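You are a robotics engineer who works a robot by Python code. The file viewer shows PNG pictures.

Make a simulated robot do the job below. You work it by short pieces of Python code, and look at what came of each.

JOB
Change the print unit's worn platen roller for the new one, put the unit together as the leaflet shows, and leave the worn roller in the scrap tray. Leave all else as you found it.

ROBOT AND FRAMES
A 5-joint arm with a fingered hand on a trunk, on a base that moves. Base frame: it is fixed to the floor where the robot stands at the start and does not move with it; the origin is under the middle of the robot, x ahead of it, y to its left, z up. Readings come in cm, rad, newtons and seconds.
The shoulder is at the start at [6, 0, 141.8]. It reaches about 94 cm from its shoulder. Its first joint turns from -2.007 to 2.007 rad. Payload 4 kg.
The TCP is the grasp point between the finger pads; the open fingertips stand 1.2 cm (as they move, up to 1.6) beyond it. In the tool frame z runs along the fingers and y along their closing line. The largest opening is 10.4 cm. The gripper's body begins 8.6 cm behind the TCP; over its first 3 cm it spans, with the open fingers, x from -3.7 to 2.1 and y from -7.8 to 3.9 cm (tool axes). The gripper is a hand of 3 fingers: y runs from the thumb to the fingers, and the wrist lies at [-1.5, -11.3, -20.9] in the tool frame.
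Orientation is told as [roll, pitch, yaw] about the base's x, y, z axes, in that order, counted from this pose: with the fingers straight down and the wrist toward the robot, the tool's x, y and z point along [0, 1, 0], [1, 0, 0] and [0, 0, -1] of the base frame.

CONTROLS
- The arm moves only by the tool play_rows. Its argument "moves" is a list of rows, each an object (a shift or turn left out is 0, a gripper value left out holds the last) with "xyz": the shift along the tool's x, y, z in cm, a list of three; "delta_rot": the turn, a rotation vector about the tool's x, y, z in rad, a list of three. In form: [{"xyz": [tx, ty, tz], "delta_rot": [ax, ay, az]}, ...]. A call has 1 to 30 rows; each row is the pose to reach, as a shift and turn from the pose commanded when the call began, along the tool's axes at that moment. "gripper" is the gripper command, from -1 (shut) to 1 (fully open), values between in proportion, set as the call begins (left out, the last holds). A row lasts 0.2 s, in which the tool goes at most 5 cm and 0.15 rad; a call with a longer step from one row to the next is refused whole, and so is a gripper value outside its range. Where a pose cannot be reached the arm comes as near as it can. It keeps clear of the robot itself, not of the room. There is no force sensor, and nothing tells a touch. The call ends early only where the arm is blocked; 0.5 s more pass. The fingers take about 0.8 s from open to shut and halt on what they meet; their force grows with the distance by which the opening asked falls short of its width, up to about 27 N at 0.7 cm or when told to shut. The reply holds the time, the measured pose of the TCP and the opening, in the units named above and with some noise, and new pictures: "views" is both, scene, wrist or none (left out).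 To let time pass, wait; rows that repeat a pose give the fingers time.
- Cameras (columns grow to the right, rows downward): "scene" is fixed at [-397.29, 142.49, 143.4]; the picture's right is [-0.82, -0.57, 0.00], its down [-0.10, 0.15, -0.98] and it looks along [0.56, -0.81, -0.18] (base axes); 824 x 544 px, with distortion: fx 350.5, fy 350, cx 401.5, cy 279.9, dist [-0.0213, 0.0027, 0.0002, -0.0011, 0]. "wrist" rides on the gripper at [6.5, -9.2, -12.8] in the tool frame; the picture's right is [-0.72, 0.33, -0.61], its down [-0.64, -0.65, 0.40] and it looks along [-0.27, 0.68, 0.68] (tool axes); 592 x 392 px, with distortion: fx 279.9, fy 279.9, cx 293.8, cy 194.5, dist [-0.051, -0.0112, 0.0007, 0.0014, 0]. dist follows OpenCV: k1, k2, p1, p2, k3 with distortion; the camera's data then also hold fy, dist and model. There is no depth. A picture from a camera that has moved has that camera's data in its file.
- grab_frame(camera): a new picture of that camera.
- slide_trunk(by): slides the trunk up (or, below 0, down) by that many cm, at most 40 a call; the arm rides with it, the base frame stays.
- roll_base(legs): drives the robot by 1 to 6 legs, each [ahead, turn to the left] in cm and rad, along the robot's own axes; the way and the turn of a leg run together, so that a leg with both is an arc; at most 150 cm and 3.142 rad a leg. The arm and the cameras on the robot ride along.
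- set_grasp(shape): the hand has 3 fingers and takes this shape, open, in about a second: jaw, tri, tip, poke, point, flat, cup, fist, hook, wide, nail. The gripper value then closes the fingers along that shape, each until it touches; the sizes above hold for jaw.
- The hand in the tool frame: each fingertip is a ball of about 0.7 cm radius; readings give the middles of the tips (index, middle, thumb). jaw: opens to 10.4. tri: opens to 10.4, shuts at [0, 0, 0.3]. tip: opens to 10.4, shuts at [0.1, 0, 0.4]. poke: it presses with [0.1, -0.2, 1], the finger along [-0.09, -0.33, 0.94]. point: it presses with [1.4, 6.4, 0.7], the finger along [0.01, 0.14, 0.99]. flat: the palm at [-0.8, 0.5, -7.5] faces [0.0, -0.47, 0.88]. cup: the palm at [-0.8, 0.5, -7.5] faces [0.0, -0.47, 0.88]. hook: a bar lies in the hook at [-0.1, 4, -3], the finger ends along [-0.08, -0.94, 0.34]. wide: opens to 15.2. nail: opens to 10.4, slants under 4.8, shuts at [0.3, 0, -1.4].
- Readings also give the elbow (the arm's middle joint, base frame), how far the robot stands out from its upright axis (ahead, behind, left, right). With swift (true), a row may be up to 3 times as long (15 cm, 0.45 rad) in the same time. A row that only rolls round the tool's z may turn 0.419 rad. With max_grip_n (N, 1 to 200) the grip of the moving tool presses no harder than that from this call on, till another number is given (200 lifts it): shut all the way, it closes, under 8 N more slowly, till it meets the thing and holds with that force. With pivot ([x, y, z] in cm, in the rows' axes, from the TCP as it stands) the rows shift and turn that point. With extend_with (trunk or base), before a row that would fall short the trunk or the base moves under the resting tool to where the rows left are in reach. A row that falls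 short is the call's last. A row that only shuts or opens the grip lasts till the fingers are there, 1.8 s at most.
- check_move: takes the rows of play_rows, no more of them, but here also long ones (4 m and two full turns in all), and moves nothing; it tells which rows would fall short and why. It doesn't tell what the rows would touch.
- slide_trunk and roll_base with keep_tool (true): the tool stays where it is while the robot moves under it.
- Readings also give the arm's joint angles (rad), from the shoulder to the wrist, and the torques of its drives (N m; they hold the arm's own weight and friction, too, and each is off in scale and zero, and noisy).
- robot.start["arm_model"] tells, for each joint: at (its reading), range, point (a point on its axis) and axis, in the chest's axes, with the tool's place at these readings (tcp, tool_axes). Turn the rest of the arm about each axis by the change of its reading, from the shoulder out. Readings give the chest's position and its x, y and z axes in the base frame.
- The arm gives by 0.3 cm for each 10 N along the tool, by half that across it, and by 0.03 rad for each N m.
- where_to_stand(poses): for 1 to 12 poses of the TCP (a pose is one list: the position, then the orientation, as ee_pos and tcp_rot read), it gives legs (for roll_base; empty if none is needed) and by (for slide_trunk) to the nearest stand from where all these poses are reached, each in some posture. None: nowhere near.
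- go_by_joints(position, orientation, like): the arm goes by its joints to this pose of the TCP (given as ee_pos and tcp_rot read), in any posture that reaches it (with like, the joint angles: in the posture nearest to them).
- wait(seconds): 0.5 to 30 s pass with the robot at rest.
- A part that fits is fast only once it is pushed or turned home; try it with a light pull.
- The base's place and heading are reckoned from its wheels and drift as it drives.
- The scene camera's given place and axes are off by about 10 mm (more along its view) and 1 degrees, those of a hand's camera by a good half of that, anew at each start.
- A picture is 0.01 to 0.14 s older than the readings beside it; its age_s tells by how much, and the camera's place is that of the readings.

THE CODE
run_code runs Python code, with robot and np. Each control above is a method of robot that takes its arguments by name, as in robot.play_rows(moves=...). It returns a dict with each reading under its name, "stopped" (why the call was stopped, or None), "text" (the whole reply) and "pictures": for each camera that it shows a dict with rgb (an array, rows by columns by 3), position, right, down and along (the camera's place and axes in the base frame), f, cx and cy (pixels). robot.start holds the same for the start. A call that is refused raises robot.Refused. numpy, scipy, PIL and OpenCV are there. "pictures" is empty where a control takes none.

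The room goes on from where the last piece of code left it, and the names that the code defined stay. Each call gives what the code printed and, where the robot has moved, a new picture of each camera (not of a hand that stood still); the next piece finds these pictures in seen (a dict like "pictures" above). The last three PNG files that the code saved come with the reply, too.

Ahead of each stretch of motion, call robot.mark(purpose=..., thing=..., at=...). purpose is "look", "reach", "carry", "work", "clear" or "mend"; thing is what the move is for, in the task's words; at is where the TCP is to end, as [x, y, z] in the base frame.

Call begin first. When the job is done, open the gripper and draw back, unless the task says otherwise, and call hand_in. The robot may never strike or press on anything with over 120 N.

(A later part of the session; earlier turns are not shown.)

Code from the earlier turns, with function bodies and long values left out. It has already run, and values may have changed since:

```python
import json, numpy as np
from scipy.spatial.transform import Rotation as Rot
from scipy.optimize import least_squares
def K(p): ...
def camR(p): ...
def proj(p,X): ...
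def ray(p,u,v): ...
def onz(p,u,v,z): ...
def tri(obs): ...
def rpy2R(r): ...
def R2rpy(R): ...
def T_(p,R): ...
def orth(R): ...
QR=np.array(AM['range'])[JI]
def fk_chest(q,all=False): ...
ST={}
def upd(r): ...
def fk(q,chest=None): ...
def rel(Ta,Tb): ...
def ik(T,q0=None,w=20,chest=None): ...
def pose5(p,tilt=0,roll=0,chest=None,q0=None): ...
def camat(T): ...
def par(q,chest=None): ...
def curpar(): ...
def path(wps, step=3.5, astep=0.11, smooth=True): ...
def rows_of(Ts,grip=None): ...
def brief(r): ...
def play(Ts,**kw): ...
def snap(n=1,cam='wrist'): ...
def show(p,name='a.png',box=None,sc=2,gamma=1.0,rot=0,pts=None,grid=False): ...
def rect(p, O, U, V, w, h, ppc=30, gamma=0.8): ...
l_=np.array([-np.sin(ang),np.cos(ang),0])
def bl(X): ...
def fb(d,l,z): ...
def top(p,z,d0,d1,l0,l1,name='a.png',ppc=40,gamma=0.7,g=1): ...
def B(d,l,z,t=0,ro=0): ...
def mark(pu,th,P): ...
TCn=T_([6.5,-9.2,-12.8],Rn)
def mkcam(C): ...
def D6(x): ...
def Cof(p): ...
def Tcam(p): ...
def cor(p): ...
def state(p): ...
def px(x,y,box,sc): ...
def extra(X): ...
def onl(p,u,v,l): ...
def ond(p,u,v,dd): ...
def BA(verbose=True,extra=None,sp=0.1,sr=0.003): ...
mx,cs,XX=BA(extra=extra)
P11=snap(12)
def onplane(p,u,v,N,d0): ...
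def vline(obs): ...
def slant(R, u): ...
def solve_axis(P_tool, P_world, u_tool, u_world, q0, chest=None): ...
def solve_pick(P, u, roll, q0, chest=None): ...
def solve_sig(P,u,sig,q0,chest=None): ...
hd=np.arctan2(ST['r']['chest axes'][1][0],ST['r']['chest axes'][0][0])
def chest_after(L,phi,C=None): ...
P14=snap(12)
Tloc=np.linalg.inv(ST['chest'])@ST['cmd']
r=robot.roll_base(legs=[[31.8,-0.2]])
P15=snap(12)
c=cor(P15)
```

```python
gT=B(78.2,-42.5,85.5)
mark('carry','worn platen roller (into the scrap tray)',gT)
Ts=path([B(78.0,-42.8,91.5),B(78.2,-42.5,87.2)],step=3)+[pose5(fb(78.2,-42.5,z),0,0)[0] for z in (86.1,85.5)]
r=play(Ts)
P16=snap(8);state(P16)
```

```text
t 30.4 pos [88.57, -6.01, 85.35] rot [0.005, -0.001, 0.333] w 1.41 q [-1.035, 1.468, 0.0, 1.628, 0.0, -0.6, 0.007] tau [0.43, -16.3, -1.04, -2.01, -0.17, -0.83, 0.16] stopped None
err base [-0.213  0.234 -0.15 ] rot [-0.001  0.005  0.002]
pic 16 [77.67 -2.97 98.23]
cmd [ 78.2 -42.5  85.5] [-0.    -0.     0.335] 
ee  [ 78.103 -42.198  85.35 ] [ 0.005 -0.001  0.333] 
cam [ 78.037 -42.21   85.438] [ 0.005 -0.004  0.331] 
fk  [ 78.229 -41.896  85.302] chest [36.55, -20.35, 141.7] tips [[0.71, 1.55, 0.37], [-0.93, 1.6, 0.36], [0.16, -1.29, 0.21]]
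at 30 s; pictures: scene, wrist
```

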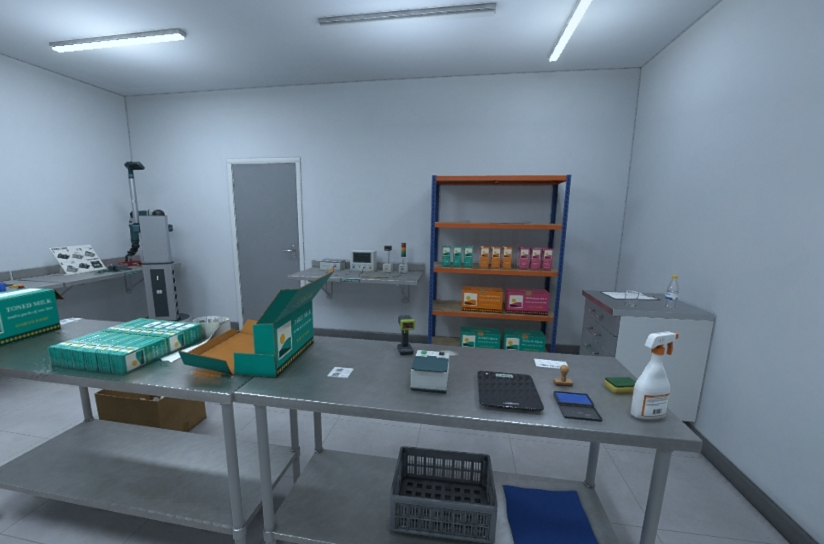

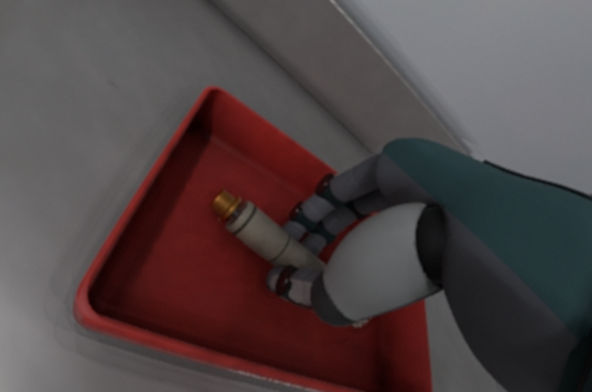

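```python
r=play([pose5(fb(78.2,-42.5,85.25),0,0)[0]])
mark('clear','worn platen roller',fb(78.2,-42.5,91))
r=play([ST['cmd']],gripper=-0.33)
P17=snap(6)
qp=solve_sig(fb(61.5,-44.27,86.1),l_,np.radians(4),np.array([-1.0,1.2,1.6,1.0,2.9]));pp=par(qp);print(qp,pp,slant(fk(qp)[:3,:3],l_))
qh=solve_sig(fb(61.5,-44.27,92.0),l_,np.radians(4),qp);ph=par(qh);print(qh,ph)
Ts=path([B(78.2,-42.5,90.5),np.r_[fb(68,-43.8,96),ph[3]*0.6,ph[4]*0.6],np.r_[fb(62,-44.27,95),ph[3]*0.94,ph[4]*0.94],ph],step=3,astep=0.135)
print(len(Ts));print(robot.check_move(moves=rows_of(Ts[:30]))['text'])
for T in Ts:
    tips=[(T@np.r_[t,1])[:3] for t in ([0.6,3.2,1.1],[0,-3.4,1.1],[2,6,-4],[6.5,-9.2,-12.8],[-1.5,-11.3,-20.9])]
    print(bl(T[:3,3]).round(1),[bl(t).round(0).tolist() for t in tips])
```

```text
t 30.9 pos [88.73, -6.05, 85.13] rot [0.003, -0.001, 0.332] w 1.41 q [-1.033, 1.477, 0.0, 1.618, 0.0, -0.6, 0.003] tau [0.96, -16.22, -0.88, -1.5, -0.07, -0.58, 0.05] stopped None
err base [-0.053  0.194 -0.12 ] rot [-0.001  0.003 -0.001]
t 33.0 pos [88.73, -6.06, 85.14] rot [0.003, -0.001, 0.332] w 3.45 q [-1.031, 1.477, 0.0, 1.618, 0.0, -0.599, 0.005] tau [0.49, -15.92, -0.9, -1.18, -0.19, -0.59, 0.08] stopped None
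err base [-0.053  0.184 -0.11 ] rot [-0.001  0.003 -0.001]
pic 17 [77.77 -2.9  98.07]
[-0.997  1.453  1.505  0.765  2.987] [ 74.321 -14.78   86.1    -1.227   2.987] (np.float64(3.9999999999997544), np.float64(4.867097034046116), np.float64(-1.0507312823584684e-13))
[-0.997  1.284  1.659  0.78   2.987] [ 74.321 -14.78   92.     -1.227   2.987]
26
every row is in reach
fingertips at the last pose, as now bent (base frame): [[72.3, -16.2, 91.3], [71.6, -14.7, 91.5], [76.5, -13.7, 91.8]]
[ 78.2 -42.5  88.2] [[81.0, -42.0, 87.0], [75.0, -42.0, 87.0], [84.0, -41.0, 92.0], [70.0, -35.0, 101.0], [67.0, -43.0, 109.0]]
[ 77.8 -42.5  90.4] [[81.0, -42.0, 89.0], [74.0, -42.0, 89.0], [84.0, -42.0, 94.0], [70.0, -35.0, 104.0], [67.0, -43.0, 112.0]]
[ 77.2 -42.6  91. ] [[80.0, -43.0, 90.0], [74.0, -42.0, 90.0], [84.0, -43.0, 95.0], [71.0, -36.0, 105.0], [67.0, -44.0, 112.0]]
[ 76.5 -42.7  91.4] [[80.0, -43.0, 90.0], [73.0, -41.0, 91.0], [83.0, -44.0, 95.0], [71.0, -36.0, 106.0], [67.0, -44.0, 113.0]]
[ 75.9 -42.8  91.8] [[79.0, -43.0, 90.0], [73.0, -41.0, 91.0], [82.0, -45.0, 95.0], [72.0, -36.0, 107.0], [67.0, -44.0, 114.0]]
[ 75.2 -42.9  92.1] [[78.0, -44.0, 90.0], [72.0, -41.0, 92.0], [82.0, -46.0, 95.0], [73.0, -37.0, 108.0], [67.0, -45.0, 114.0]]
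[ 74.6 -43.   92.5] [[77.0, -44.0, 91.0], [72.0, -41.0, 93.0], [81.0, -47.0, 95.0], [73.0, -38.0, 109.0], [67.0, -45.0, 115.0]]
[ 73.9 -43.   92.8] [[76.0, -44.0, 91.0], [72.0, -40.0, 93.0], [80.0, -48.0, 95.0], [74.0, -39.0, 109.0], [67.0, -46.0, 116.0]]
[ 73.2 -43.1  93.2] [[75.0, -45.0, 91.0], [71.0, -40.0, 94.0], [78.0, -48.0, 95.0], [74.0, -39.0, 110.0], [67.0, -46.0, 116.0]]
[ 72.6 -43.2  93.5] [[74.0, -45.0, 91.0], [71.0, -40.0, 94.0], [77.0, -49.0, 94.0], [75.0, -40.0, 110.0], [67.0, -46.0, 117.0]]
[ 71.9 -43.3  93.9] [[73.0, -45.0, 91.0], [71.0, -40.0, 95.0], [76.0, -50.0, 94.0], [75.0, -41.0, 111.0], [67.0, -46.0, 117.0]]
[ 71.2 -43.4  94.3] [[72.0, -45.0, 92.0], [71.0, -40.0, 95.0], [74.0, -50.0, 94.0], [75.0, -42.0, 111.0], [67.0, -47.0, 117.0]]
[ 70.5 -43.5  94.6] [[71.0, -45.0, 92.0], [70.0, -40.0, 96.0], [73.0, -51.0, 95.0], [76.0, -43.0, 111.0], [67.0, -47.0, 118.0]]
[ 69.9 -43.6  95. ] [[70.0, -46.0, 92.0], [70.0, -40.0, 96.0], [71.0, -51.0, 95.0], [76.0, -44.0, 111.0], [67.0, -47.0, 118.0]]
[ 69.2 -43.6  95.3] [[69.0, -46.0, 93.0], [70.0, -40.0, 96.0], [70.0, -51.0, 95.0], [76.0, -45.0, 111.0], [67.0, -47.0, 119.0]]
[ 68.5 -43.7  95.6] [[68.0, -46.0, 93.0], [70.0, -41.0, 97.0], [68.0, -51.0, 95.0], [75.0, -46.0, 111.0], [67.0, -47.0, 119.0]]
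[ 67.7 -43.8  95.8] [[67.0, -46.0, 93.0], [69.0, -41.0, 97.0], [66.0, -51.0, 95.0], [75.0, -47.0, 111.0], [67.0, -47.0, 119.0]]
[ 67.  -43.9  95.8] [[66.0, -46.0, 93.0], [69.0, -41.0, 97.0], [65.0, -51.0, 96.0], [75.0, -48.0, 110.0], [68.0, -47.0, 119.0]]
[ 66.3 -43.9  95.7] [[65.0, -46.0, 93.0], [69.0, -41.0, 97.0], [63.0, -51.0, 96.0], [74.0, -49.0, 110.0], [68.0, -47.0, 119.0]]
[ 65.5 -44.   95.6] [[64.0, -46.0, 93.0], [68.0, -42.0, 96.0], [62.0, -50.0, 96.0], [74.0, -50.0, 110.0], [68.0, -46.0, 119.0]]
[ 64.8 -44.1  95.5] [[63.0, -46.0, 93.0], [68.0, -42.0, 96.0], [60.0, -50.0, 96.0], [73.0, -50.0, 109.0], [68.0, -46.0, 119.0]]
[ 64.  -44.1  95.3] [[62.0, -45.0, 93.0], [67.0, -43.0, 95.0], [59.0, -49.0, 97.0], [72.0, -51.0, 109.0], [69.0, -46.0, 119.0]]
[ 63.3 -44.2  95.2] [[61.0, -45.0, 93.0], [67.0, -43.0, 95.0], [58.0, -49.0, 97.0], [71.0, -51.0, 108.0], [69.0, -46.0, 118.0]]
[ 62.5 -44.2  95. ] [[60.0, -45.0, 93.0], [66.0, -43.0, 95.0], [57.0, -48.0, 97.0], [71.0, -52.0, 108.0], [70.0, -45.0, 118.0]]
[ 61.9 -44.3  94.2] [[59.0, -45.0, 93.0], [65.0, -44.0, 94.0], [56.0, -47.0, 97.0], [70.0, -52.0, 107.0], [70.0, -45.0, 116.0]]
[ 61.5 -44.3  92. ] [[58.0, -45.0, 91.0], [65.0, -44.0, 91.0], [55.0, -47.0, 95.0], [70.0, -52.0, 105.0], [71.0, -45.0, 114.0]]
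at 33 s; pictures: scene, wrist
```

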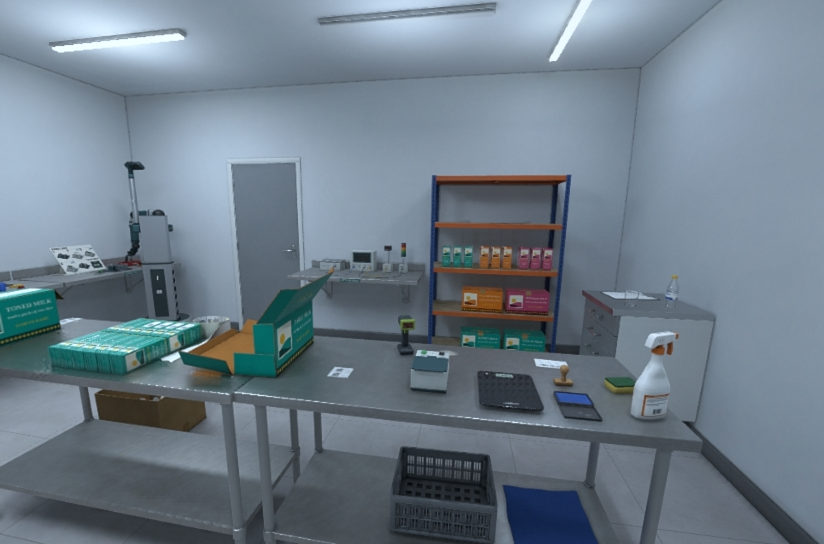

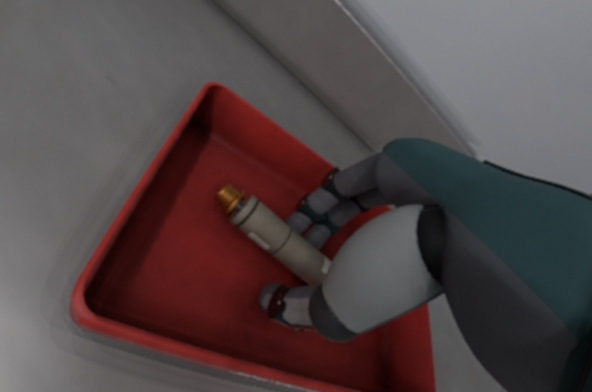

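```python
mark('reach','new platen roller',fb(61.5,-44.27,86.1))
r=play(Ts)
P18=snap(16);state(P18)
c=cor(P18)
show(P18,'a.png',(130,130,400,392),5.5,0.7,grid=20,pts=np.vstack([proj(c,[XX['gear'],XX['rend']]),proj(mkcam(TCn@D6(mx)),r['fingertips'])]))
top(c,85.87,54,69,-53,-35,'b.png',ppc=65)
```

```text
t 38.8 pos [74.46, -14.75, 91.98] rot [-0.079, 0.068, -2.715] w 3.5 q [-1.005, 1.29, 0.0, 1.648, 0.0, 0.787, 2.995] tau [0.29, -15.97, -0.91, -1.55, -0.13, 0.8, 0.06] stopped None
err base [ 0.139  0.03  -0.02 ] rot [-0.002  0.006  0.001]
pic 18 [ 84.96 -18.02 104.83]
cmd [ 61.5  -44.27  92.  ] [-0.085  0.07  -2.714] 
ee  [ 61.639 -44.3    91.98 ] [-0.079  0.068 -2.715] 
cam [ 61.471 -44.095  92.025] [-0.081  0.065 -2.716] 
fk  [ 61.56  -44.149  91.957] chest [36.48, -20.51, 141.8] tips [[0.62, 2.39, 0.38], [-1.11, 2.38, 0.38], [0.05, -2.49, 0.34]]
at 39 s; pictures: scene, wrist, a.png, b.png
```

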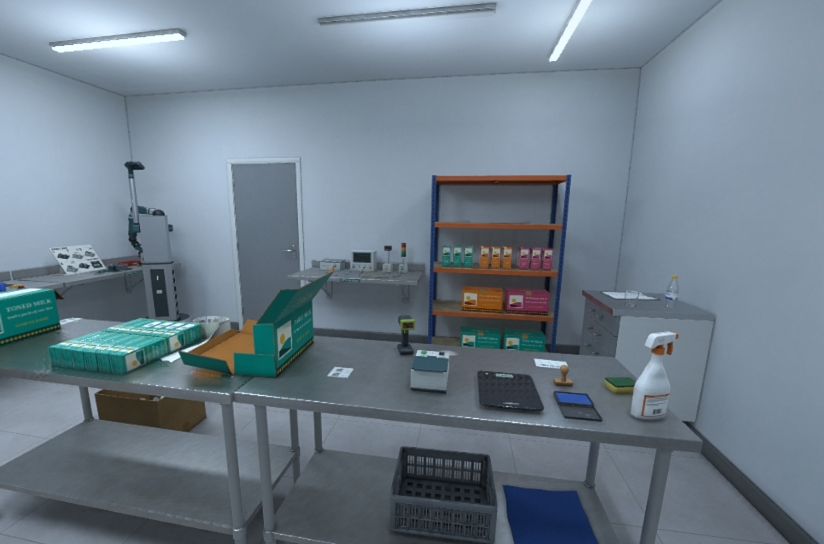

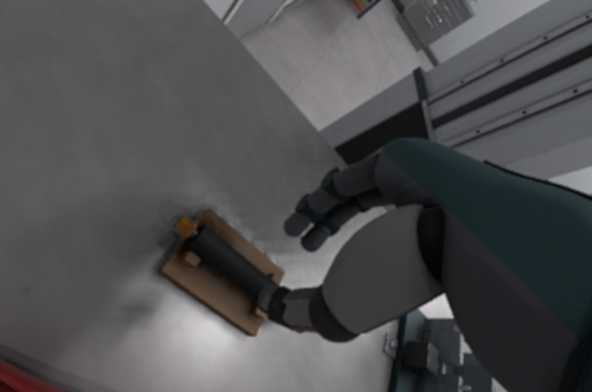

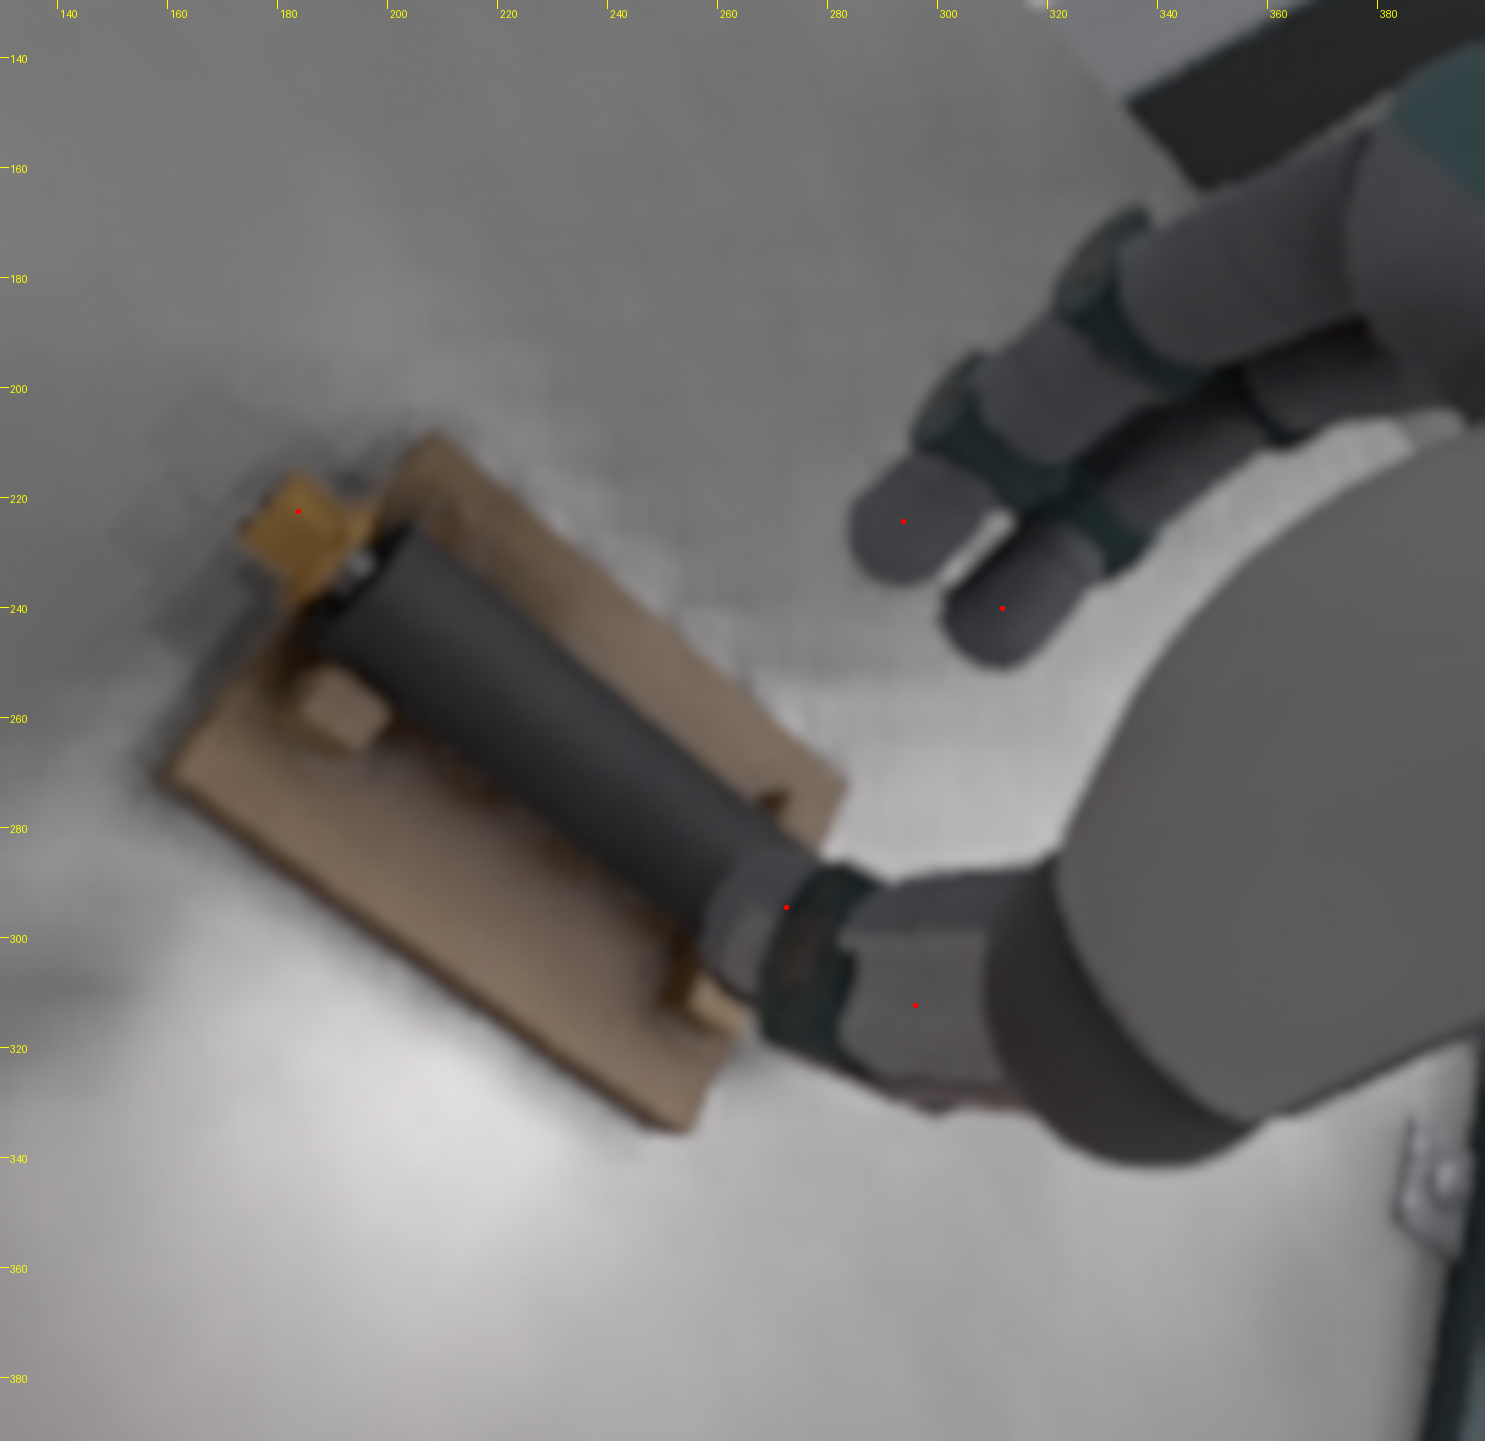

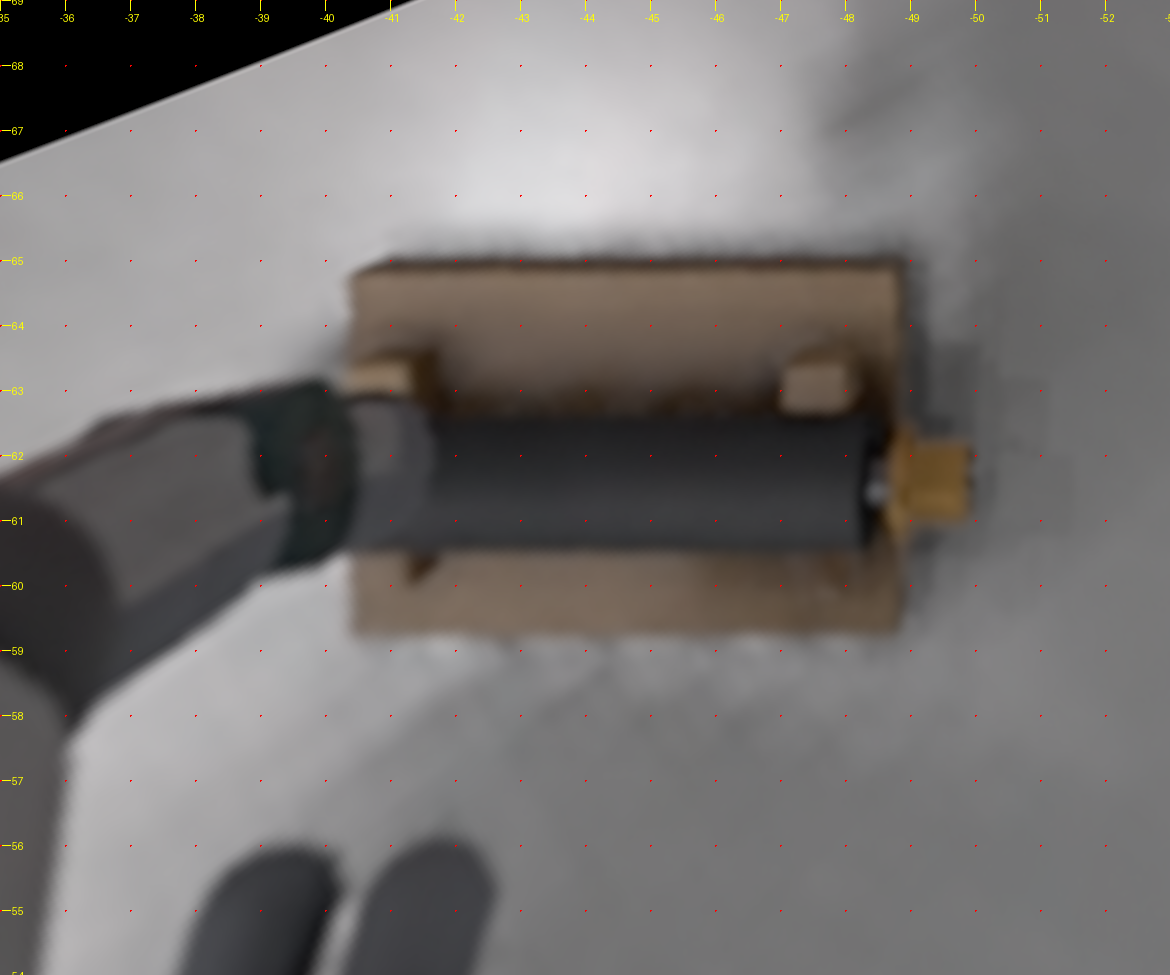

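```python
qp=solve_sig(fb(61.68,-44.35,86.05),l_,np.radians(3.5),qp);pp=par(qp);print(qp,slant(fk(qp)[:3,:3],l_))
mid=pp.copy();mid[2]=89
mark('reach','new platen roller',pp)
r=play(path([mid,pp],step=1.6))
P19=snap(16);state(P19)
c=cor(P19)
show(P19,'a.png',(180,160,360,340),7,0.6,grid=20,pts=proj(mkcam(TCn@D6(mx)),r['fingertips']))
show(P11,'b.png',(180,160,360,340),7,0.6,grid=20)
top(c,85.87,54,69,-53,-35,'c.png',ppc=65)
```

```text
[-0.999  1.464  1.481  0.787  2.99 ] (np.float64(3.4999999999999845), np.float64(4.837460121920802), np.float64(-3.39588244676019e-14))
t 40.0 pos [74.37, -14.84, 86.12] rot [-0.08, 0.059, -2.717] w 3.5 q [-1.007, 1.461, 0.0, 1.489, 0.0, 0.782, 2.997] tau [0.53, -15.02, -1.22, -0.99, -0.14, 0.49, 0.01] stopped None
err base [-0.148 -0.061  0.07 ] rot [-0.002  0.005  0.003]
pic 19 [ 85.12 -17.91  98.88]
cmd [ 61.68 -44.35  86.05] [-0.084  0.061 -2.714] 
ee  [ 61.52  -44.345  86.12 ] [-0.08   0.059 -2.717] 
cam [ 61.548 -44.048  86.159] [-0.082  0.056 -2.717] 
fk  [ 61.546 -44.066  86.091] chest [36.51, -20.48, 141.8] tips [[0.62, 2.39, 0.38], [-1.11, 2.38, 0.38], [0.05, -2.49, 0.34]]
at 40 s; pictures: scene, wrist, a.png, b.png, c.png
```

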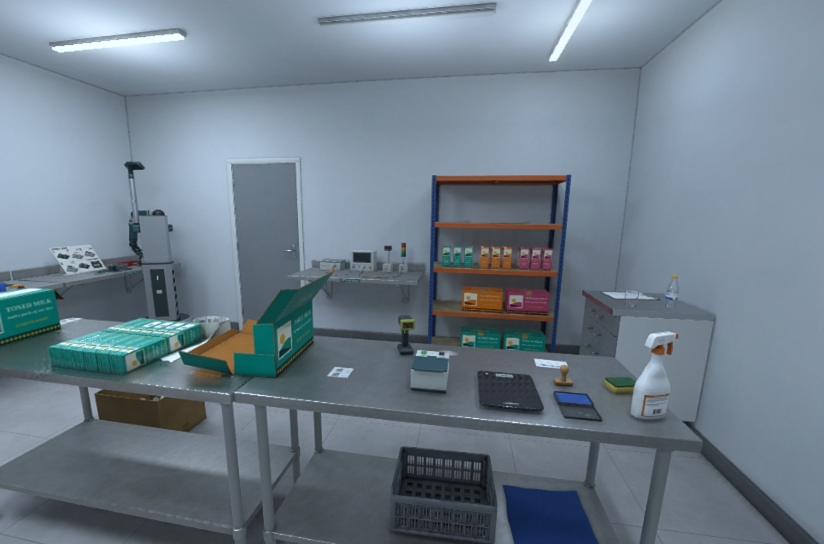

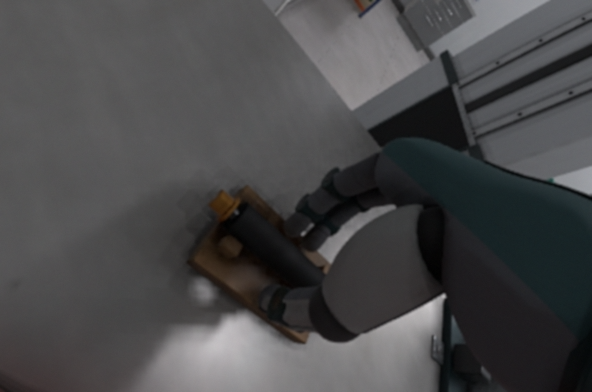

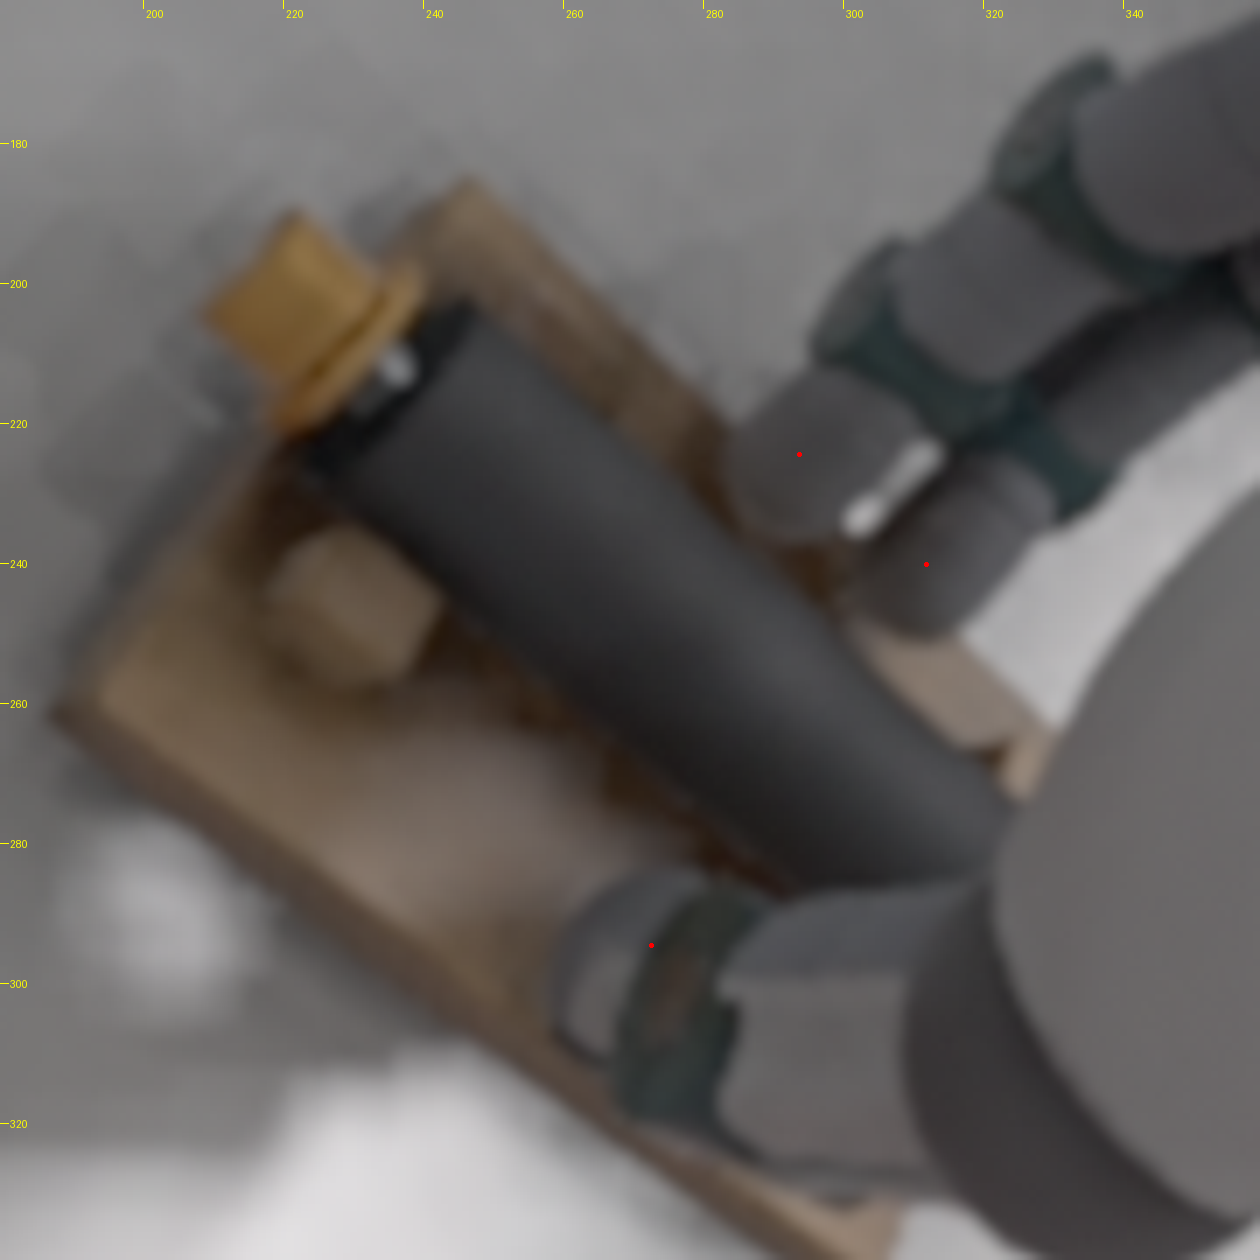

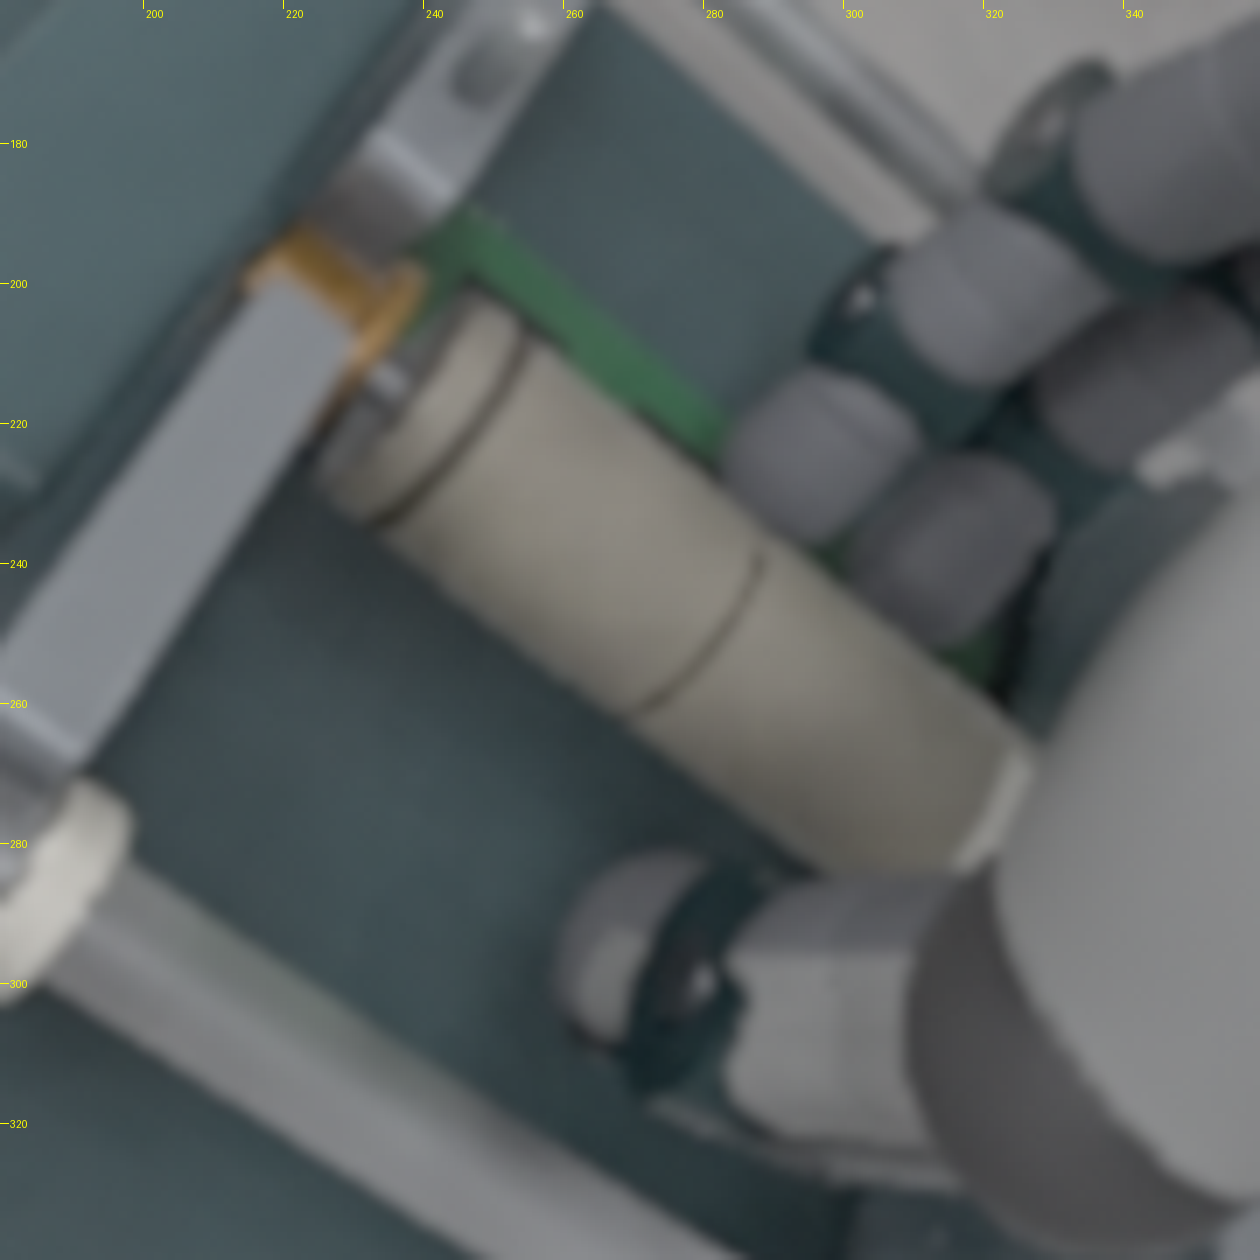

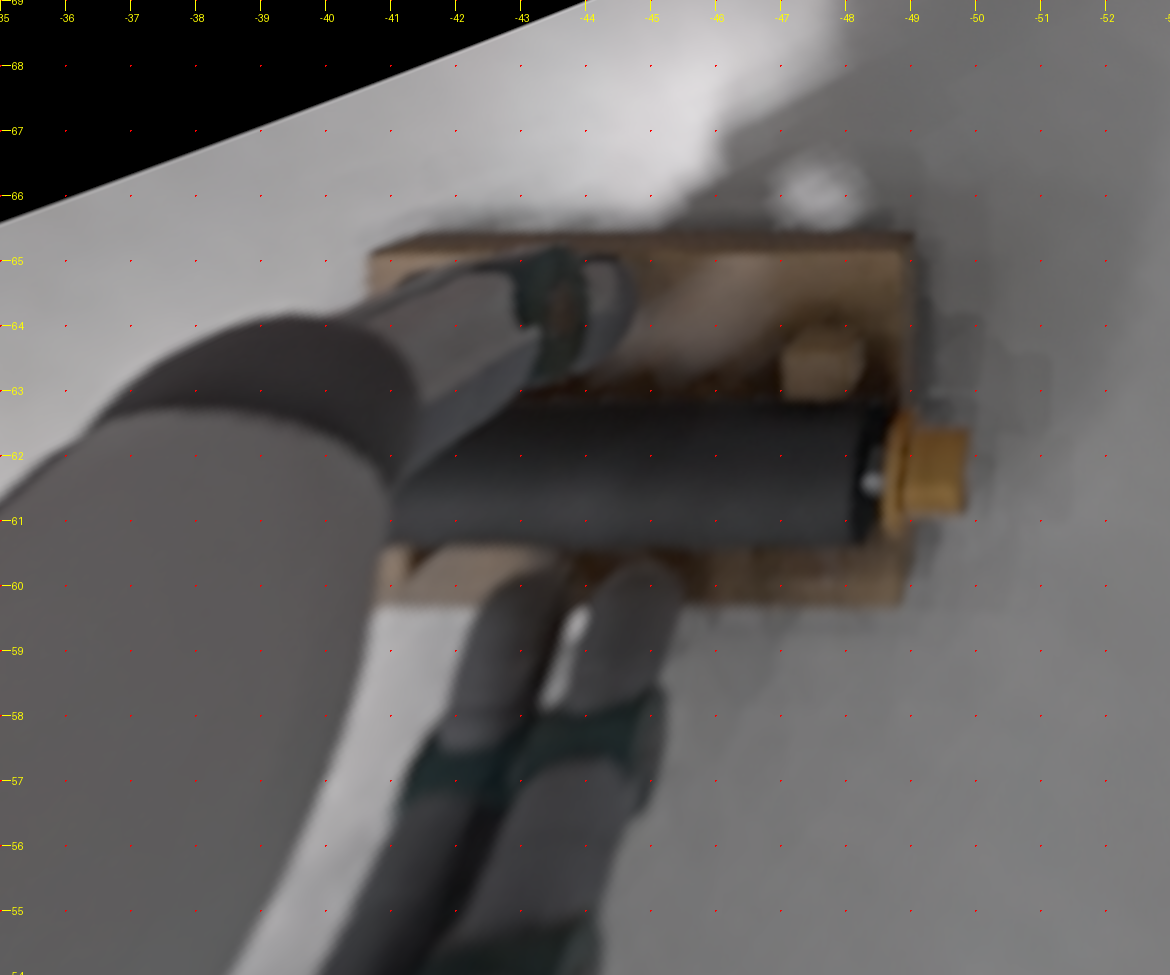

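```python
qp=solve_sig(fb(61.83,-44.35,85.82),l_,np.radians(3.5),qp);pp=par(qp)
r=play([fk(qp)])
P20=snap(12);state(P20)
r=play([ST['cmd']],gripper=-1)
P21=snap(16);state(P21)
show(P20,'a.png',(180,160,360,340),6,0.6,grid=20)
show(P21,'b.png',(180,160,360,340),7,0.6,grid=20,pts=proj(mkcam(TCn@D6(mx)),r['fingertips']))
```

```text
t 40.7 pos [74.38, -14.62, 86.1] rot [-0.08, 0.055, -2.714] w 3.45 q [-1.009, 1.464, 0.0, 1.477, 0.0, 0.796, 3.0] tau [-0.88, -13.8, -0.85, -2.25, -0.16, -0.59, -0.13] stopped None
err base [-0.275  0.096  0.28 ] rot [-0.006  0.004  0.001]
pic 20 [ 85.3  -17.89  98.87]
cmd [ 61.83 -44.35  85.82] [-0.084  0.061 -2.714] 
ee  [ 61.62  -44.149  86.1  ] [-0.08   0.055 -2.714] 
cam [ 61.654 -44.127  86.179] [-0.08   0.05  -2.717] 
fk  [ 61.715 -44.059  86.146] chest [36.49, -20.52, 141.81] tips [[0.59, 2.57, 0.38], [-1.11, 2.38, 0.38], [0.05, -2.49, 0.34]]
t 42.0 pos [74.34, -14.64, 86.0] rot [-0.081, 0.055, -2.717] w 1.54 q [-1.007, 1.466, 0.0, 1.48, 0.0, 0.792, 2.998] tau [0.71, -15.02, -0.89, -2.74, -0.13, -0.62, -0.05] stopped None
err base [-0.315  0.076  0.18 ] rot [-0.006  0.004  0.004]
pic 21 [ 85.06 -17.96  98.88]
cmd [ 61.83 -44.35  85.82] [-0.084  0.061 -2.714] 
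ee  [ 61.575 -44.15   86.   ] [-0.081  0.055 -2.717] 
cam [ 61.397 -44.098  86.192] [-0.08   0.05  -2.717] 
fk  [ 61.483 -44.051  86.013] chest [36.44, -20.49, 141.79] tips [[0.64, 1.08, 0.37], [-1.15, 1.17, 0.38], [-0.02, -1.93, 0.26]]
at 42 s; pictures: scene, wrist, a.png, b.png
```

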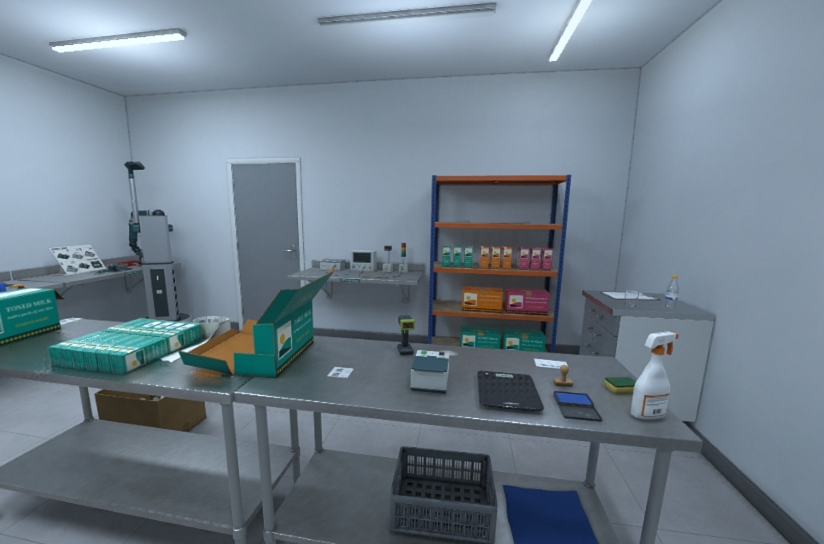

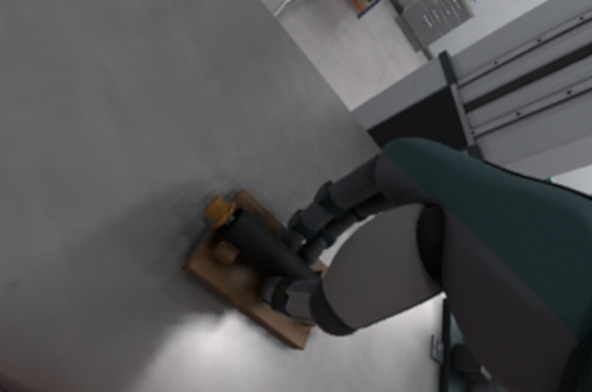

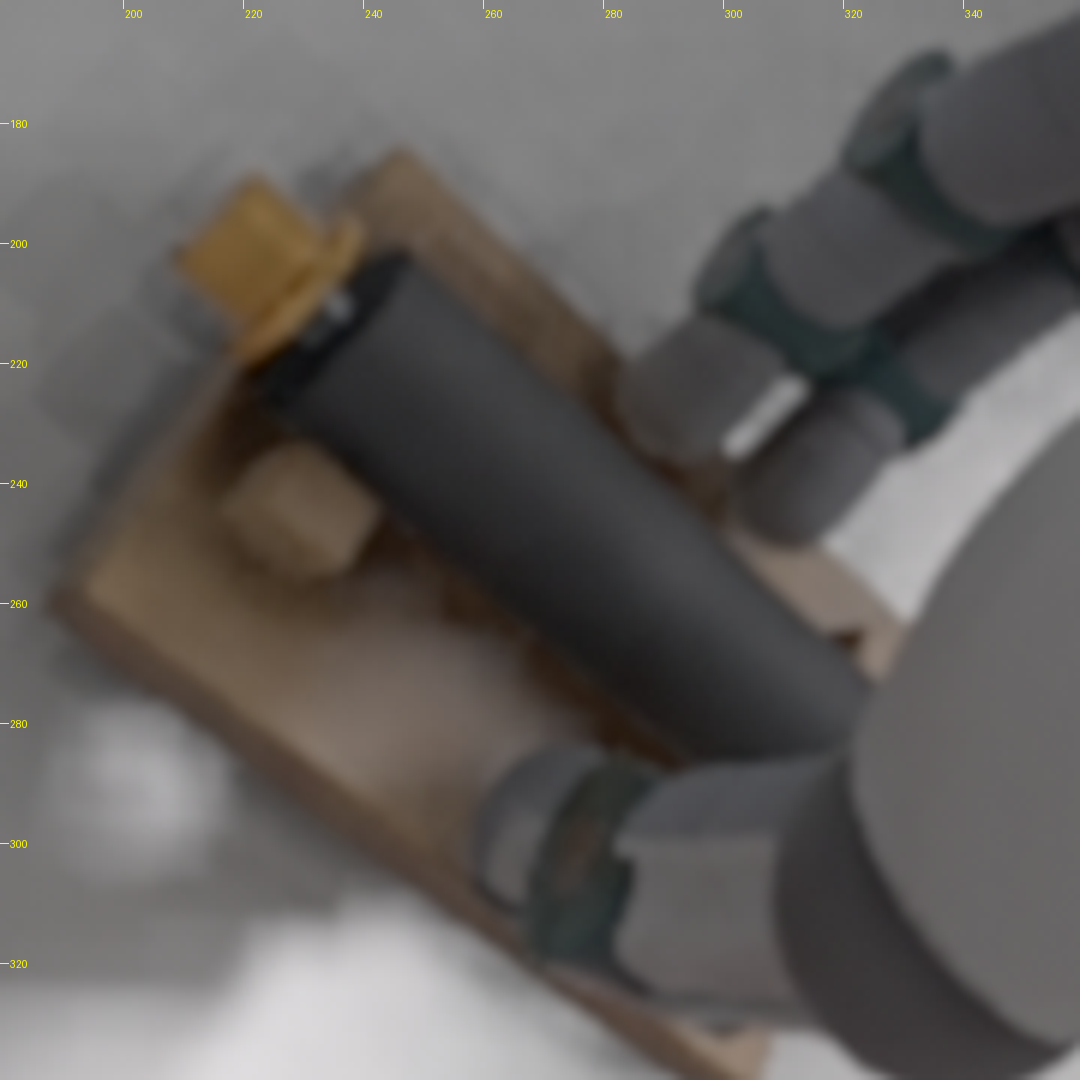

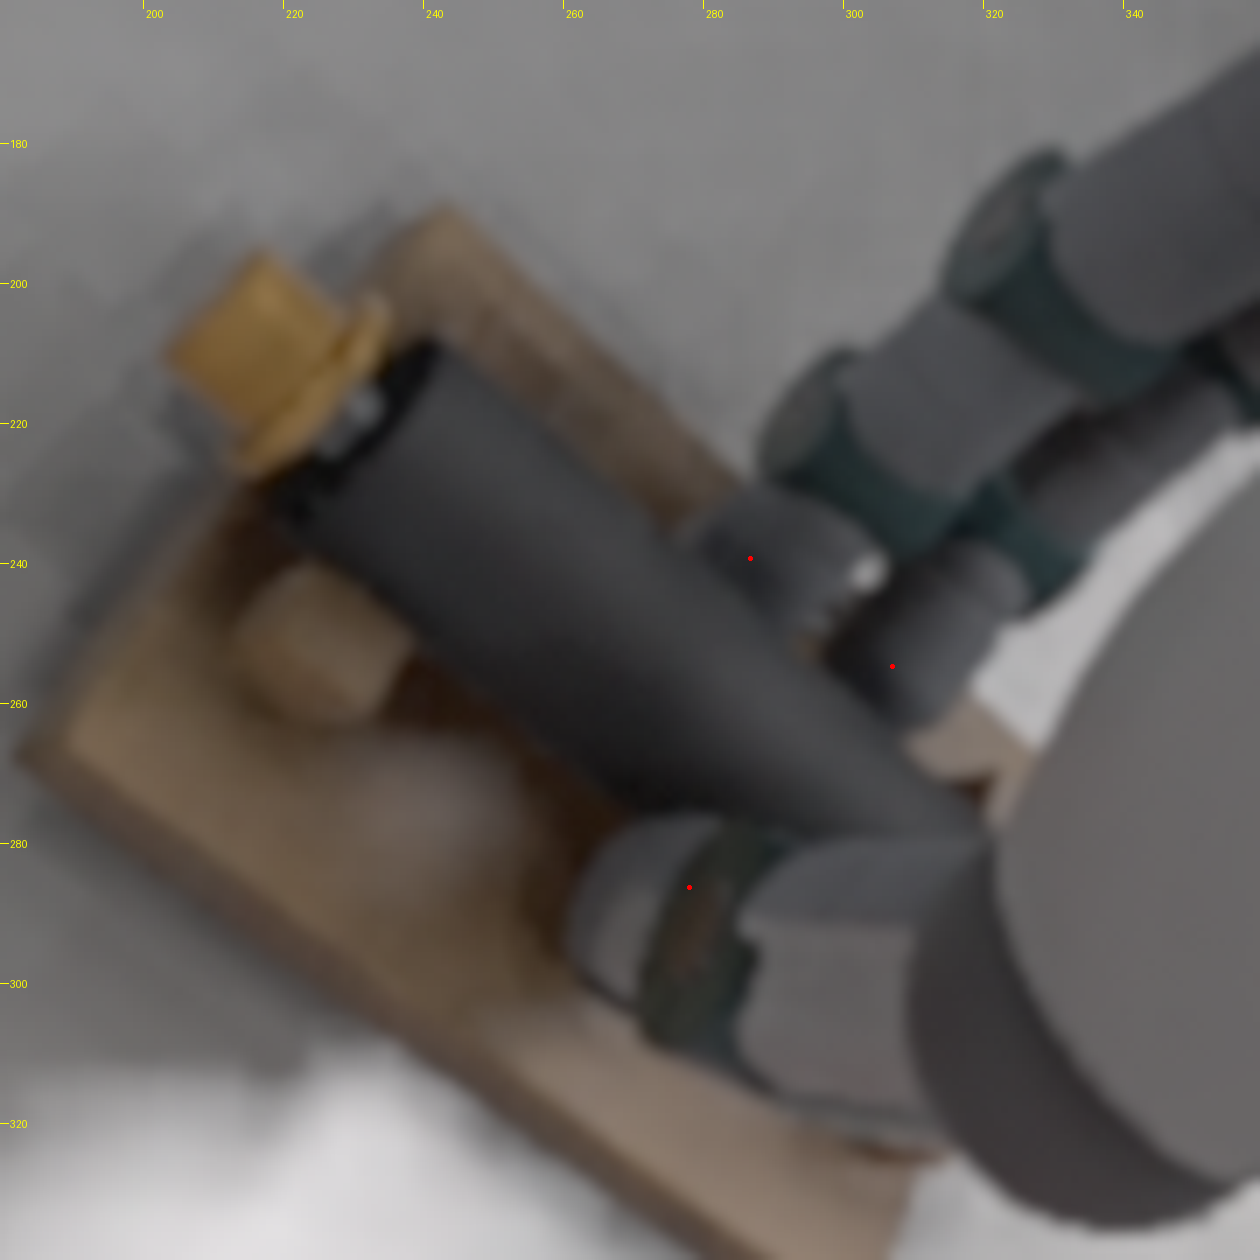

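```python
def upz(z):
    a=pp.copy();a[2]=z;return pose5(a[:3],a[3],a[4])[0]
mark('carry','new platen roller',np.r_[pp[:2],90])
r=play([upz(z) for z in (86.2,86.6,87.1,87.8,88.8,90)])
P22=snap(16);state(P22)
show(P22,'a.png',(180,160,380,340),7,0.6,grid=20,pts=proj(mkcam(TCn@D6(mx)),r['fingertips']))
show(P14,'b.png',(180,160,380,340),7,0.6,grid=20)
```

```text
t 43.7 pos [74.47, -14.61, 89.97] rot [-0.082, 0.062, -2.713] w 1.08 q [-1.007, 1.349, 0.0, 1.592, 0.0, 0.792, 2.997] tau [0.59, -16.53, -1.15, -1.53, -0.12, 0.94, 0.05] stopped None
err base [-0.185  0.106 -0.03 ] rot [ 0.001  0.002 -0.001]
pic 22 [ 85.17 -17.85 102.9 ]
cmd [ 61.83 -44.35  90.  ] [-0.084  0.061 -2.714] 
ee  [ 61.706 -44.177  89.97 ] [-0.082  0.062 -2.713] 
cam [ 61.611 -44.034  90.172] [-0.081  0.056 -2.716] 
fk  [ 61.631 -44.092  90.012] chest [36.53, -20.49, 141.8] tips [[0.23, 1.07, 0.44], [-1.06, 1.02, 0.32], [0.11, -1.77, 0.34]]
at 44 s; pictures: scene, wrist, a.png, b.png
```

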